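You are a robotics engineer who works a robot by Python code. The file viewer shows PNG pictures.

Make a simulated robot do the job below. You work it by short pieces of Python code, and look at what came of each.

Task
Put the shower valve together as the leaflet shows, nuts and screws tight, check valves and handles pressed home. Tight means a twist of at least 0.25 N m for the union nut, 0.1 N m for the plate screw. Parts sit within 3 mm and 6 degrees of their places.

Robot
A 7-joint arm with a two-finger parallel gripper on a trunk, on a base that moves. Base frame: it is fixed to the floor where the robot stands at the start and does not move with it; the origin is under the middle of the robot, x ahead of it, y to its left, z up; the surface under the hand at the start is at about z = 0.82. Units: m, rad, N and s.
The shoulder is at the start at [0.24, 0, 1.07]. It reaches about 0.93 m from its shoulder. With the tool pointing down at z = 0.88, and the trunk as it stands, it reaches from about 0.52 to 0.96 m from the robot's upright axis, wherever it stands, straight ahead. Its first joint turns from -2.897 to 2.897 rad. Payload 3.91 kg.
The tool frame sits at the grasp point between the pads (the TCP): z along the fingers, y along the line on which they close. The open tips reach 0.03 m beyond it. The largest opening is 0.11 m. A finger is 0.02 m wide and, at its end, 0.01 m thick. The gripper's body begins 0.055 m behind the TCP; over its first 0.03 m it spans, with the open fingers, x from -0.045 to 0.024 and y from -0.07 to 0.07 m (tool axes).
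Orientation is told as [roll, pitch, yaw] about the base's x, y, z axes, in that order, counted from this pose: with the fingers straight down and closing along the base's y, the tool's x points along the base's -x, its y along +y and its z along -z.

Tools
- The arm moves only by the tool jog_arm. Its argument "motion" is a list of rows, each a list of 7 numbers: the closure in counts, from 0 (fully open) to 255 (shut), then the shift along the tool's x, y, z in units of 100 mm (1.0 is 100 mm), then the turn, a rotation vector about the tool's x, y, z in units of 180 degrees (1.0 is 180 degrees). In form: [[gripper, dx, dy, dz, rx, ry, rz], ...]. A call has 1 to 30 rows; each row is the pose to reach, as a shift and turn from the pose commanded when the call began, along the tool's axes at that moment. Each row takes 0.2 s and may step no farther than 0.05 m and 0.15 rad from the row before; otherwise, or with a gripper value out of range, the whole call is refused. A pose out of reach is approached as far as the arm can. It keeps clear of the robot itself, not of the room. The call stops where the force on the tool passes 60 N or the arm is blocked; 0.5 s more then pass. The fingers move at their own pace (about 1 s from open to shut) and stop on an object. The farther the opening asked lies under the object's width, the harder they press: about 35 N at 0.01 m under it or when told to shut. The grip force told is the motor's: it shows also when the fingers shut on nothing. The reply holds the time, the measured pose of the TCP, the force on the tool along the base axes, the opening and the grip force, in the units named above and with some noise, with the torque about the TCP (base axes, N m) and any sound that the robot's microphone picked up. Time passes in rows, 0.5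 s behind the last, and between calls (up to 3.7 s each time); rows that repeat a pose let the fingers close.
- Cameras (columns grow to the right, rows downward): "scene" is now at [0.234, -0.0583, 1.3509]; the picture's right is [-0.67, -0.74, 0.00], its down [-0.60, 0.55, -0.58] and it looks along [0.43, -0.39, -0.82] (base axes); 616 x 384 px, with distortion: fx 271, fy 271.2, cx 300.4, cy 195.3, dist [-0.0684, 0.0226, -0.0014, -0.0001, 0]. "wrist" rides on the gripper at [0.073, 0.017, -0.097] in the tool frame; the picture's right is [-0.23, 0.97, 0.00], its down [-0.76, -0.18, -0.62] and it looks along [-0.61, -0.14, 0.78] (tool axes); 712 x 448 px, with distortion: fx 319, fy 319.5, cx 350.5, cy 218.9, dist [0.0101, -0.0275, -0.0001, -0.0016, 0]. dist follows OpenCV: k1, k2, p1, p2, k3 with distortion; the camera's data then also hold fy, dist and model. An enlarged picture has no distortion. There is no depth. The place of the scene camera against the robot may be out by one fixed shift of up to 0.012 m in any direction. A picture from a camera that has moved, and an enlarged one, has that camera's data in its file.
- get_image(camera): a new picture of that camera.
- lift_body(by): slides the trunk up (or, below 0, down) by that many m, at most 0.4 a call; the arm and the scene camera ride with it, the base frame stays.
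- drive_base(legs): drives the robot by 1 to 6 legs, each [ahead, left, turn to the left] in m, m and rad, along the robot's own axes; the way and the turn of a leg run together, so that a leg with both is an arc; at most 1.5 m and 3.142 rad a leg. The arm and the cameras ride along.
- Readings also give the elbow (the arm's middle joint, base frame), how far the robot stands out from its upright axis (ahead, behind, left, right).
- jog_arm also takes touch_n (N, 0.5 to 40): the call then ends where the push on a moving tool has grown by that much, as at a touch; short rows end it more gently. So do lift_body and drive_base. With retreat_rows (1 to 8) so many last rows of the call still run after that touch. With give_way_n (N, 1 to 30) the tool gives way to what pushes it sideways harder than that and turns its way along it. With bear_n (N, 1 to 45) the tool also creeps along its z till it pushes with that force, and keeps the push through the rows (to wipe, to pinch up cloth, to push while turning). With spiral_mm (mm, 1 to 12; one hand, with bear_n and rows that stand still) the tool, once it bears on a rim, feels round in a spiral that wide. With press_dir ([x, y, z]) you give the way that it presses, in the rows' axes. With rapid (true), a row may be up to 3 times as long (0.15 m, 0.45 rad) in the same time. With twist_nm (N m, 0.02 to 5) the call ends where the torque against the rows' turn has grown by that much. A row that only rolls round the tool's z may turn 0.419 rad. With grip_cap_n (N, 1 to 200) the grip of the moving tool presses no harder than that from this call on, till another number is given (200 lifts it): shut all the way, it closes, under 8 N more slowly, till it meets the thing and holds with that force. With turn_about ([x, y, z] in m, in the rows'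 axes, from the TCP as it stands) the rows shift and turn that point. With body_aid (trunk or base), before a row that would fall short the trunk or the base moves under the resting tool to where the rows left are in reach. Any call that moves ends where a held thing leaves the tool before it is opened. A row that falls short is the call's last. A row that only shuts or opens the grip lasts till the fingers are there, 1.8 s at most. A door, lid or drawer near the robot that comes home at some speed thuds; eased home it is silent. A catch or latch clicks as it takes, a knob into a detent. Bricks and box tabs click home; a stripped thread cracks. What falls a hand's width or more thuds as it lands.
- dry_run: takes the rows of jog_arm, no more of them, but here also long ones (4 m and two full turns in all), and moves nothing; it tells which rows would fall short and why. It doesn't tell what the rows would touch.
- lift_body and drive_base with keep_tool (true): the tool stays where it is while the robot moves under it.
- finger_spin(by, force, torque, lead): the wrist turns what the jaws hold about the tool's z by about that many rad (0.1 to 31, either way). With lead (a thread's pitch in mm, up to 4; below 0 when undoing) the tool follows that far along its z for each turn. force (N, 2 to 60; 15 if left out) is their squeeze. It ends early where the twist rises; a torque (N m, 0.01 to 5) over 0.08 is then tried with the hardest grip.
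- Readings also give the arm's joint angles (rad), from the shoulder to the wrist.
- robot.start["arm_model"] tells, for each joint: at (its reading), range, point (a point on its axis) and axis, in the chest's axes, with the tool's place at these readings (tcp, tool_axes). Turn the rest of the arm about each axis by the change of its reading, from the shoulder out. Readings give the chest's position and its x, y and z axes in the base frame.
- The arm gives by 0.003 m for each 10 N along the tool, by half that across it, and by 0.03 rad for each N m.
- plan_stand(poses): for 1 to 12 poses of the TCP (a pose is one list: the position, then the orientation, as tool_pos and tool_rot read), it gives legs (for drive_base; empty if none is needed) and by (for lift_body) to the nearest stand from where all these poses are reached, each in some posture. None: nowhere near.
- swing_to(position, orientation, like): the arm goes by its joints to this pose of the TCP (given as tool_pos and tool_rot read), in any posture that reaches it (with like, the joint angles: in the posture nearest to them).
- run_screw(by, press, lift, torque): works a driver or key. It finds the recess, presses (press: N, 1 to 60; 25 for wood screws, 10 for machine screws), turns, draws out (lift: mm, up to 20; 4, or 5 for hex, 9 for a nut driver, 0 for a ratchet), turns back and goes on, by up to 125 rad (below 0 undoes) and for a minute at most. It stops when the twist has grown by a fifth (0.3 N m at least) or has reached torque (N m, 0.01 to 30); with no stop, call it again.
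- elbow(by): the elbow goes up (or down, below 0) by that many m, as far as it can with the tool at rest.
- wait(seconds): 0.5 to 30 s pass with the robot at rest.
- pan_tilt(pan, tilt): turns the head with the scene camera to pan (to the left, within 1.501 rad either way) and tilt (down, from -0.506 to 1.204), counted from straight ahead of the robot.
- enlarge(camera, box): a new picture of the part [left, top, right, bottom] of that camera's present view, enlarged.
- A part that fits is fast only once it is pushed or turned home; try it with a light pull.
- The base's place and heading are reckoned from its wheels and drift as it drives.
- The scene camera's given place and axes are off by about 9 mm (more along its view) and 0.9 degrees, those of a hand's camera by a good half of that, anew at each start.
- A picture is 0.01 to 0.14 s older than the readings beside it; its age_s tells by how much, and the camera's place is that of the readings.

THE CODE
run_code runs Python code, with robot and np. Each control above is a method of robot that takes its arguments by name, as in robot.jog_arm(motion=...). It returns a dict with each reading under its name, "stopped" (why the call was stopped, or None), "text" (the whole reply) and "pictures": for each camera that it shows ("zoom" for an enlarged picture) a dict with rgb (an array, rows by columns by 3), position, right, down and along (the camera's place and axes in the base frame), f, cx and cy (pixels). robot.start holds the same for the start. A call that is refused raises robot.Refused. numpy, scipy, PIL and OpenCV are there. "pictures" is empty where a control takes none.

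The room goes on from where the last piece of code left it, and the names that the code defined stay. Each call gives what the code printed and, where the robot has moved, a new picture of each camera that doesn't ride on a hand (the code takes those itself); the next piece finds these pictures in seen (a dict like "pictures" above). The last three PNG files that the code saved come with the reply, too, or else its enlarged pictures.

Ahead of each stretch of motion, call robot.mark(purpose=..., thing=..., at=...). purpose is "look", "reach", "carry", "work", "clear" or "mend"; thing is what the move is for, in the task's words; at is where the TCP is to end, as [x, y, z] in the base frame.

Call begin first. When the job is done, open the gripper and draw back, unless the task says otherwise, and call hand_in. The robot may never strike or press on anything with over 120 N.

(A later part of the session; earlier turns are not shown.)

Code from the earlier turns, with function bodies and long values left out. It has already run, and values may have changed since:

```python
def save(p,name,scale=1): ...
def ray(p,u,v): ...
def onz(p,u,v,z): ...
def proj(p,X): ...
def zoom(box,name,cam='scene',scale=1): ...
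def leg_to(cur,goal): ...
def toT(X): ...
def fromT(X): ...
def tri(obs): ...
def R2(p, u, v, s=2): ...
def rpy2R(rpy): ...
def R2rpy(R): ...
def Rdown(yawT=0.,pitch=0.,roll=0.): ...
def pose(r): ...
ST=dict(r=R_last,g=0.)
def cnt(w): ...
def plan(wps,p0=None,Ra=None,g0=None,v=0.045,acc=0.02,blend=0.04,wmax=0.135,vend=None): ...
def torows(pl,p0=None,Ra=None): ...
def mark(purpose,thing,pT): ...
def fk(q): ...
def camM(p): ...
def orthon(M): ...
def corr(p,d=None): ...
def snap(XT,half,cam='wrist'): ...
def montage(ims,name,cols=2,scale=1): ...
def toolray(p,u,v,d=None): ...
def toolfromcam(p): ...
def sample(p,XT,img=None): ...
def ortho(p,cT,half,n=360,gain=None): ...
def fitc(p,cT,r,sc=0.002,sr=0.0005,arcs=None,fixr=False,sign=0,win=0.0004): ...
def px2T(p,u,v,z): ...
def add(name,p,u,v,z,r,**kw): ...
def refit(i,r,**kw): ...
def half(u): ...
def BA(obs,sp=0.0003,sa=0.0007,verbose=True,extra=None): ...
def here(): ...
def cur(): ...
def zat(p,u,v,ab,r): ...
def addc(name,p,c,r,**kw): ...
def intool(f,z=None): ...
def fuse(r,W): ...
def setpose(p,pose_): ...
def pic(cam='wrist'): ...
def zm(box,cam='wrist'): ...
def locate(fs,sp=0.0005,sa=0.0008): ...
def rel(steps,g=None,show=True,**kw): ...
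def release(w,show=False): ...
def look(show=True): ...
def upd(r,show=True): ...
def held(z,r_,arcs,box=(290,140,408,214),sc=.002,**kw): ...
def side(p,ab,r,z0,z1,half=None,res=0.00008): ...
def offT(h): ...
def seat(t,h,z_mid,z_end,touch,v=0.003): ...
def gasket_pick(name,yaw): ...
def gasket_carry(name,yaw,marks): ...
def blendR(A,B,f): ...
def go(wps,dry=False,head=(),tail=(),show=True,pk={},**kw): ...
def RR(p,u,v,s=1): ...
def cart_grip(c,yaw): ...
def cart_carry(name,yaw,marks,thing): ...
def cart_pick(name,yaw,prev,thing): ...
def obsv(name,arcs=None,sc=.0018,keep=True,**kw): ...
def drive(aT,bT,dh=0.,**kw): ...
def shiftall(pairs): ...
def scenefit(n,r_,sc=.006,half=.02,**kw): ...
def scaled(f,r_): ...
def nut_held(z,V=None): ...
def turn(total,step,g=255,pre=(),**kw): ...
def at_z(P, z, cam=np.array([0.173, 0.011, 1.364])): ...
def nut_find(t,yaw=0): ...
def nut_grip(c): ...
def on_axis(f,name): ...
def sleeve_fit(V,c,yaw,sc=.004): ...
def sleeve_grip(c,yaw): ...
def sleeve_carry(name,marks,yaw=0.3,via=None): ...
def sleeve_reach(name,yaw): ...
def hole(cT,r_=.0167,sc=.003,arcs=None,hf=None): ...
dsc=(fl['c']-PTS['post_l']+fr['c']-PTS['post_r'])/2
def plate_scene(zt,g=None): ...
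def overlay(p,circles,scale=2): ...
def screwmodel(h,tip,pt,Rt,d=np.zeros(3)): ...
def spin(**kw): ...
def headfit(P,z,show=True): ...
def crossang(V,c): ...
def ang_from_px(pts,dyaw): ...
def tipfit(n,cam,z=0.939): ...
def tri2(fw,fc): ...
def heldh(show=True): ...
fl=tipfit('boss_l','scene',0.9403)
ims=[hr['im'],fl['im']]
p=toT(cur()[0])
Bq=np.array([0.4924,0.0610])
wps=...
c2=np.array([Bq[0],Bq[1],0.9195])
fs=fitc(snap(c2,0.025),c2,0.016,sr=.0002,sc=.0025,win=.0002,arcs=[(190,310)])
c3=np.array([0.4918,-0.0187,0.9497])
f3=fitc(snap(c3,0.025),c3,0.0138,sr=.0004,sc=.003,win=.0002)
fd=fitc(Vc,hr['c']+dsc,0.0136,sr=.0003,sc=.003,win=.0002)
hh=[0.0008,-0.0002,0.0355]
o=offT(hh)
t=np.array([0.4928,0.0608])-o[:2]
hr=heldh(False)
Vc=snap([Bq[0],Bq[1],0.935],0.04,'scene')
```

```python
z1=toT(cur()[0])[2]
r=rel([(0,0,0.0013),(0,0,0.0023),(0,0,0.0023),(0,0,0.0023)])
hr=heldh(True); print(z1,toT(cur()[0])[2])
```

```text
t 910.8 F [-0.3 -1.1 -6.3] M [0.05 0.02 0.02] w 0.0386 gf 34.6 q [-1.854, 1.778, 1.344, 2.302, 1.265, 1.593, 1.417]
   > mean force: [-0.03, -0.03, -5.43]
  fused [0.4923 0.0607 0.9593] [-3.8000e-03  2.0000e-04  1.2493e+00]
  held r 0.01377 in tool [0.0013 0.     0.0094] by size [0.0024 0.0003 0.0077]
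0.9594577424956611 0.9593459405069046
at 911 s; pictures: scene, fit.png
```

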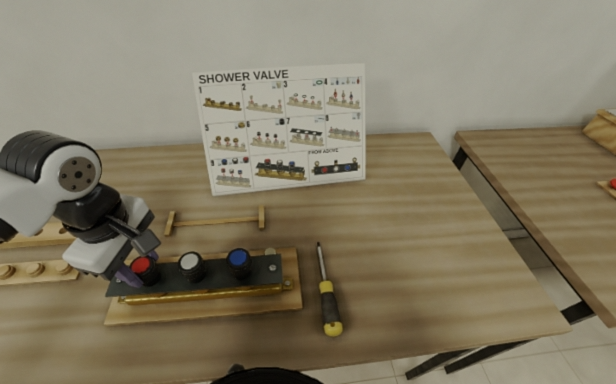

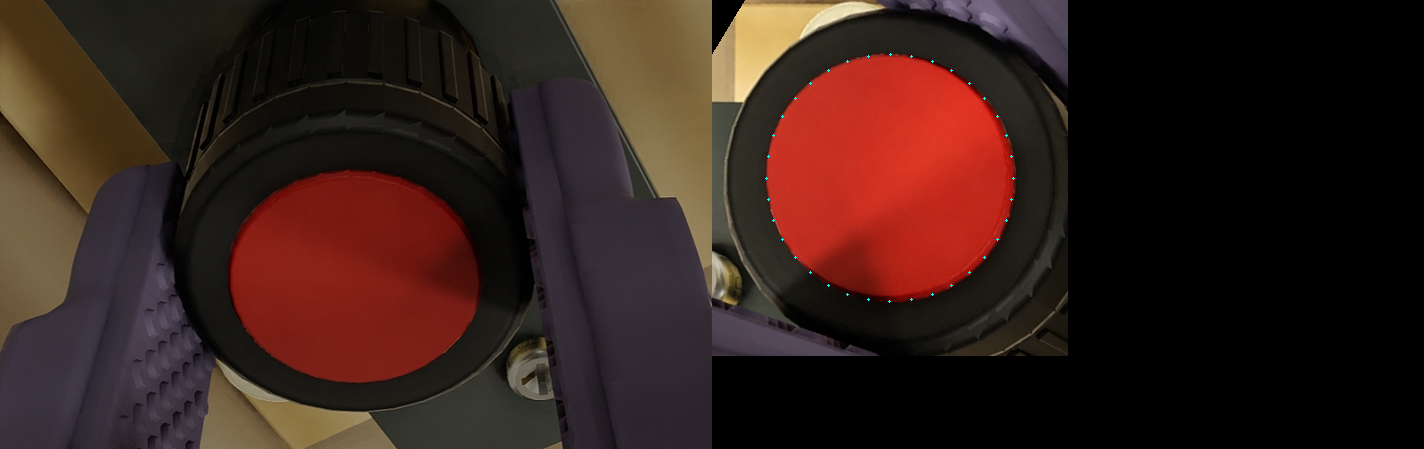

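```python
p=toT(cur()[0])
mark('clear','red handle',[p[0],p[1]+0.02,1.10])
release(0.052)
p=toT(cur()[0])
r=go([([p[0],p[1],1.01],None,cnt(0.06)),([p[0]+0.005,p[1]+0.02,1.10],None,0)],tail=(0,0),pk=dict(v=0.035,acc=0.012,blend=0.02,vend=0.008))
pic('scene')
Vc=snap([0.49,-0.018,0.90],0.125,'scene'); save({'rgb':overlay(Vc,[])},'oc.png')
save({'rgb':overlay(ST['wrist'],[])},'w.png')
ims=[]
for n,c in (('red',[0.4925,0.0608,0.9497]),('white',[0.4917,-0.019,0.9497]),('blue',[0.4907,-0.0988,0.9497])):
    c=np.array(c); f=fitc(snap(c+dsc,0.025,'scene'),c+dsc,0.0138,sr=.0004,sc=.003,win=.0002); print(n,((f['c']-c-dsc)*1e3).round(2),round(f['r'],5)); ims.append(f['im'])
for n,c in (('screw l',[0.4931,0.1158,0.9078]),('screw r',[0.490,-0.154,0.9078])):
    c=np.array(c); f=fitc(snap(c+dsc,0.012,'scene'),c+dsc,0.00434,sr=.0001,sc=.003,win=.0002); print(n,((f['c']-c-dsc)*1e3).round(2),round(f['r'],5),round(crossang(f['p'],f['c']),1)); ims.append(f['im'])
montage(ims,'fit.png',5)
```

```text
> mean force: [-0.2, 0.19, -0.31]
t 913.9 F [ 0.6 -0.1  0.3] M [-0.03  0.   -0.01] w 0.11 gf 0.0 q [-1.836, 1.932, 1.08, 2.042, 1.012, 1.808, 1.525]
   > mean force: [0.04, 0.16, 0.42]
  fused [0.4978 0.0816 1.1018] [ 1.6000e-03 -4.0000e-04  1.2492e+00]
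red [-0.42 -0.08  0.  ] 0.01407
white [0.13 0.29 0.  ] 0.01408
blue [0.28 0.27 0.  ] 0.01393
screw l [-0.68 -1.7   0.  ] 0.00445 85.4
screw r [-1.04  1.8   0.  ] 0.00424 87.2
at 914 s; pictures: scene, oc.png, w.png, fit.png
```

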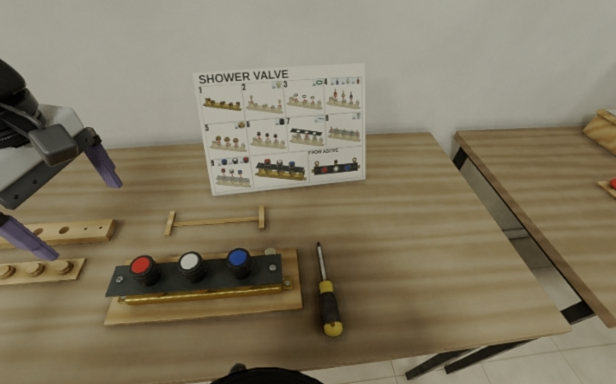

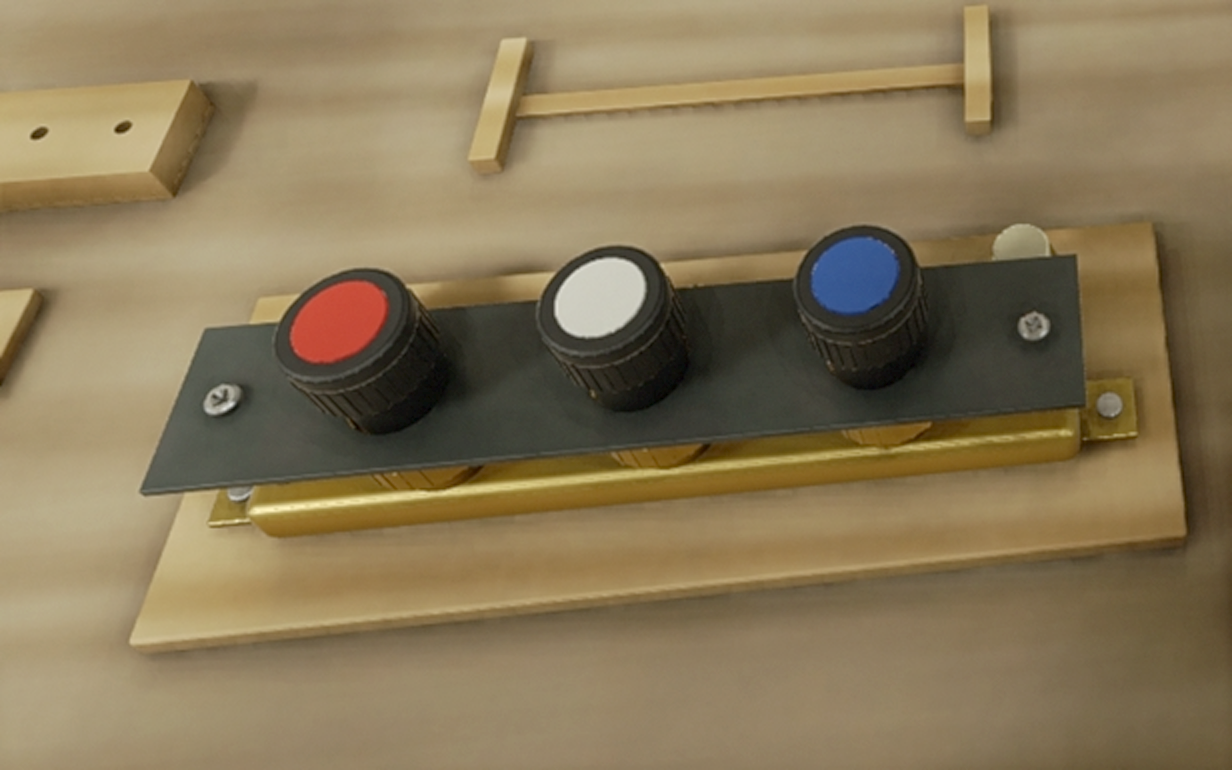

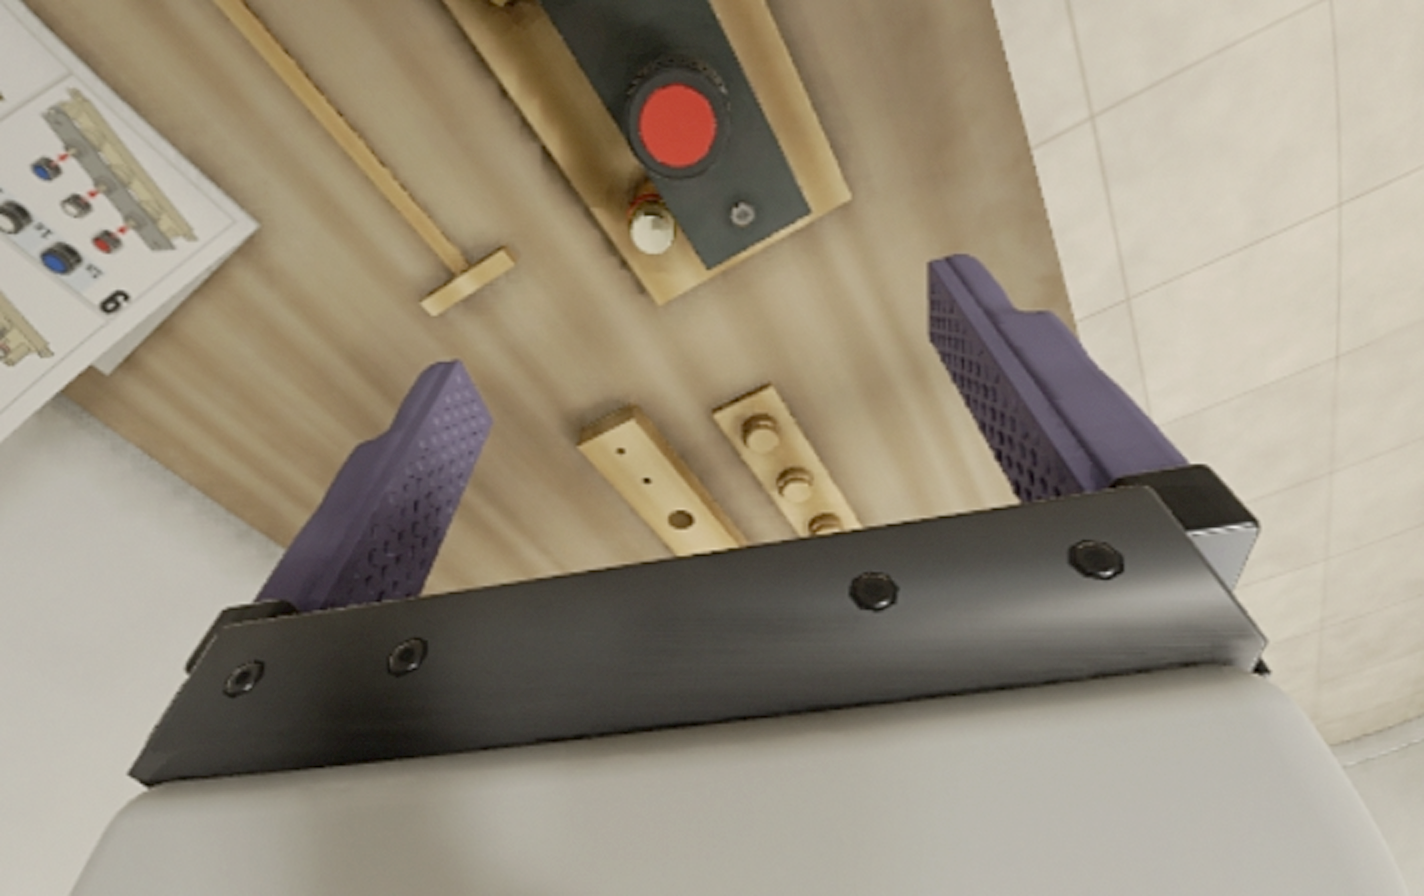

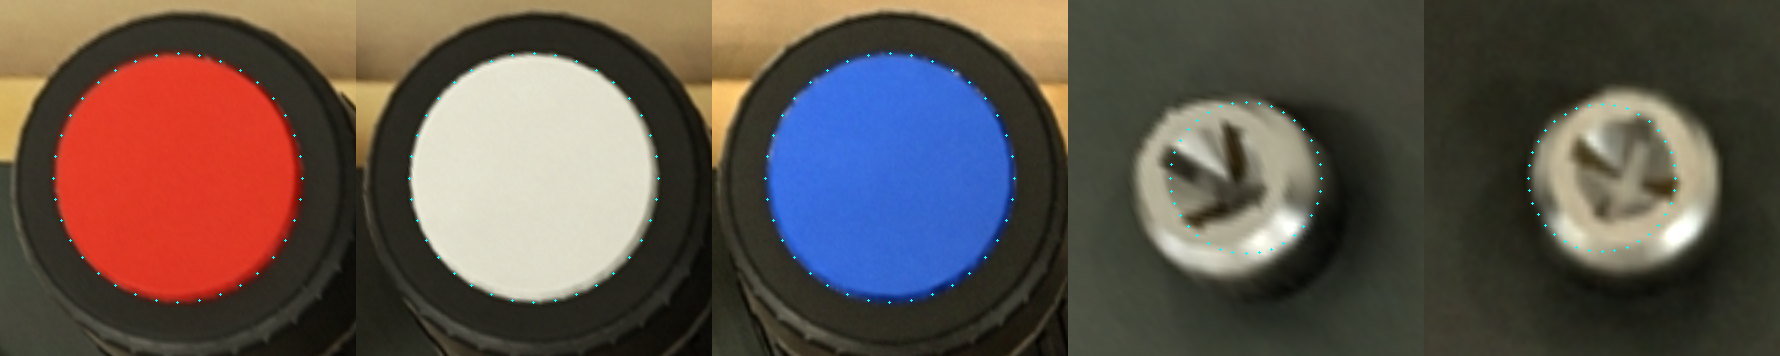

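```python
c=np.array([0.4931,0.1158,0.908]); f=fitc(snap(c,0.012),c,0.00434,sr=.0001,sc=.002,win=.0002); print(((f['c']-c)*1e3).round(2),f['r'],crossang(f['p'],f['c']))
A=snap([0.52,0.10,0.89],0.05); Bz=snap([0.51,-0.15,0.89],0.035,'scene'); Cz=snap([0.493,0.116,0.90],0.025,'scene')
montage([overlay(A,[],1),f['im'],overlay(Bz,[],1),overlay(Cz,[],1)],'m.png',2,1.3)
```

```text
[ 0.32 -1.25  0.  ] 0.004396056438340633 79.90925604147564
at 914 s; pictures: m.png
```

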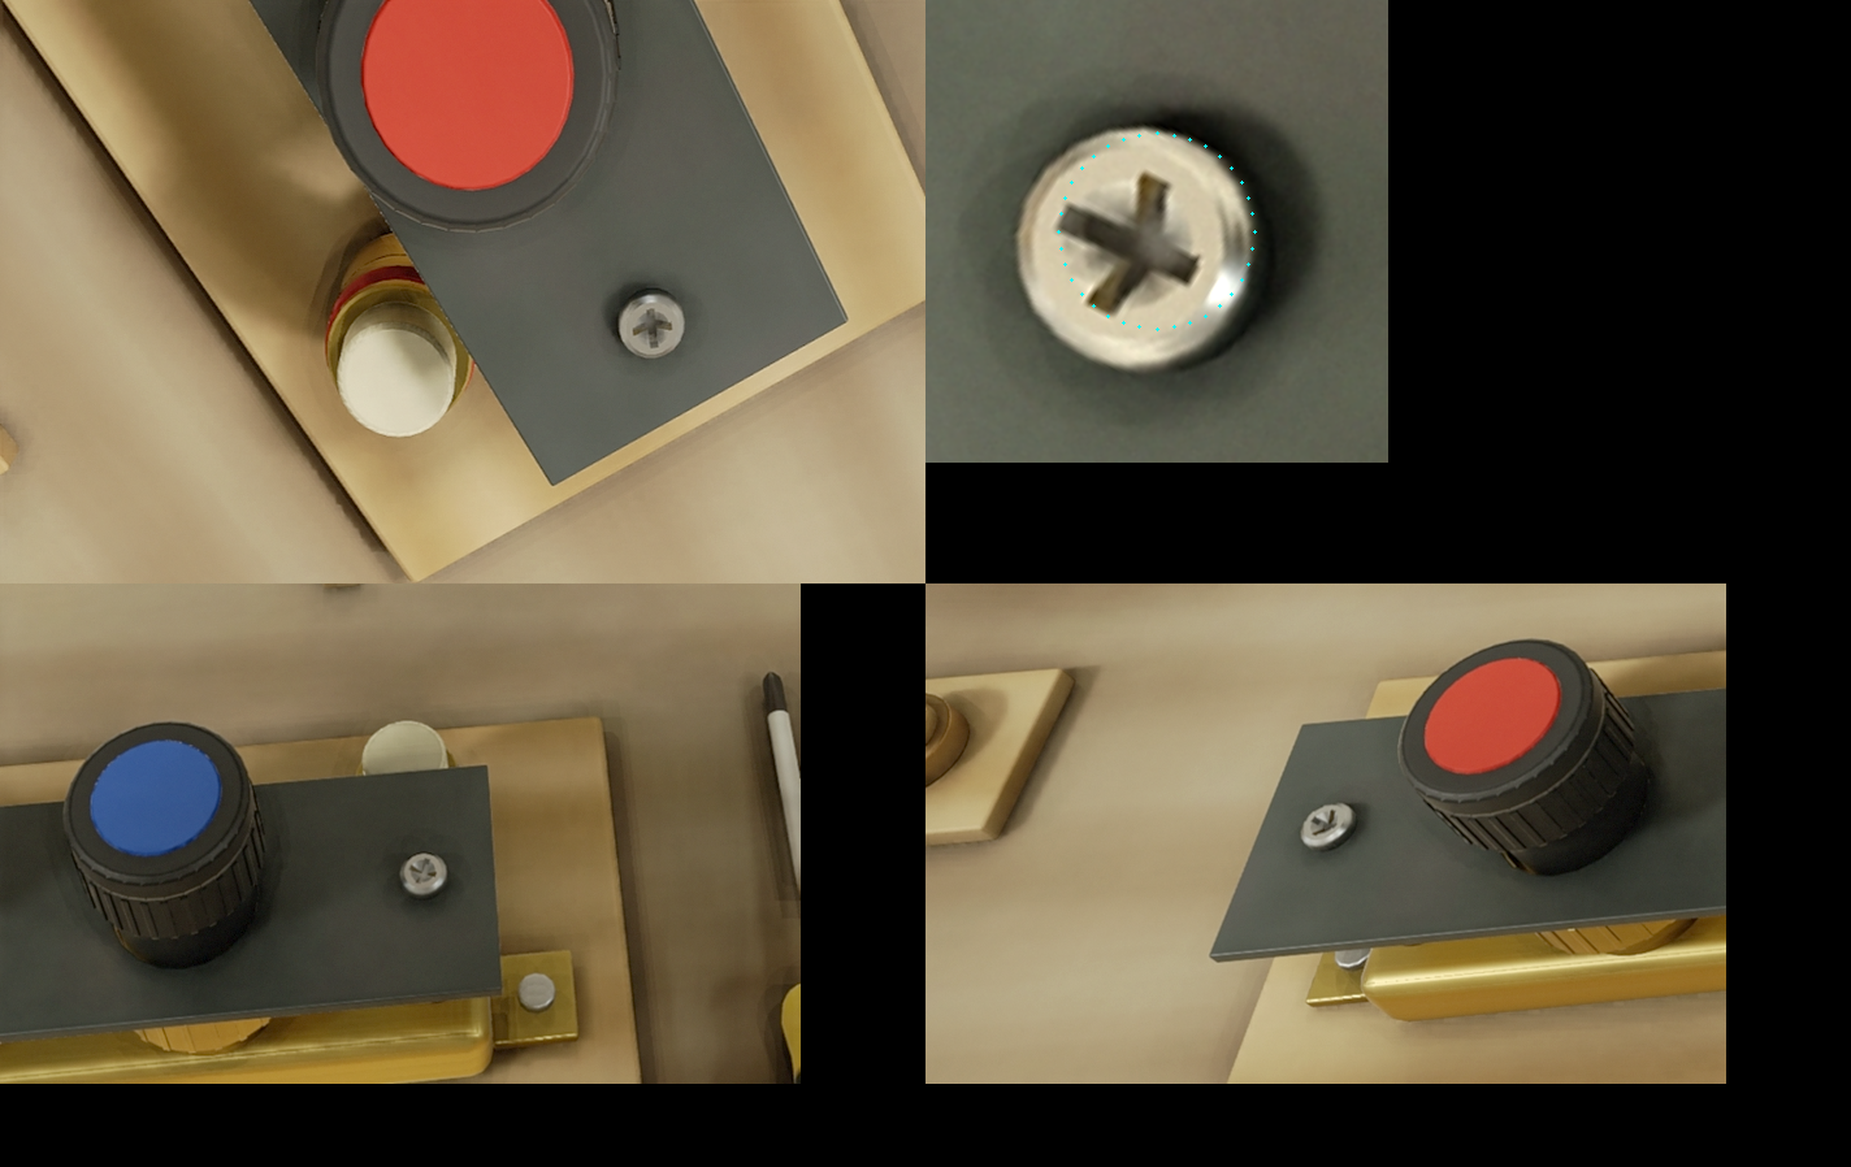

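Request:
hand_in()

```text
Handed in.
```

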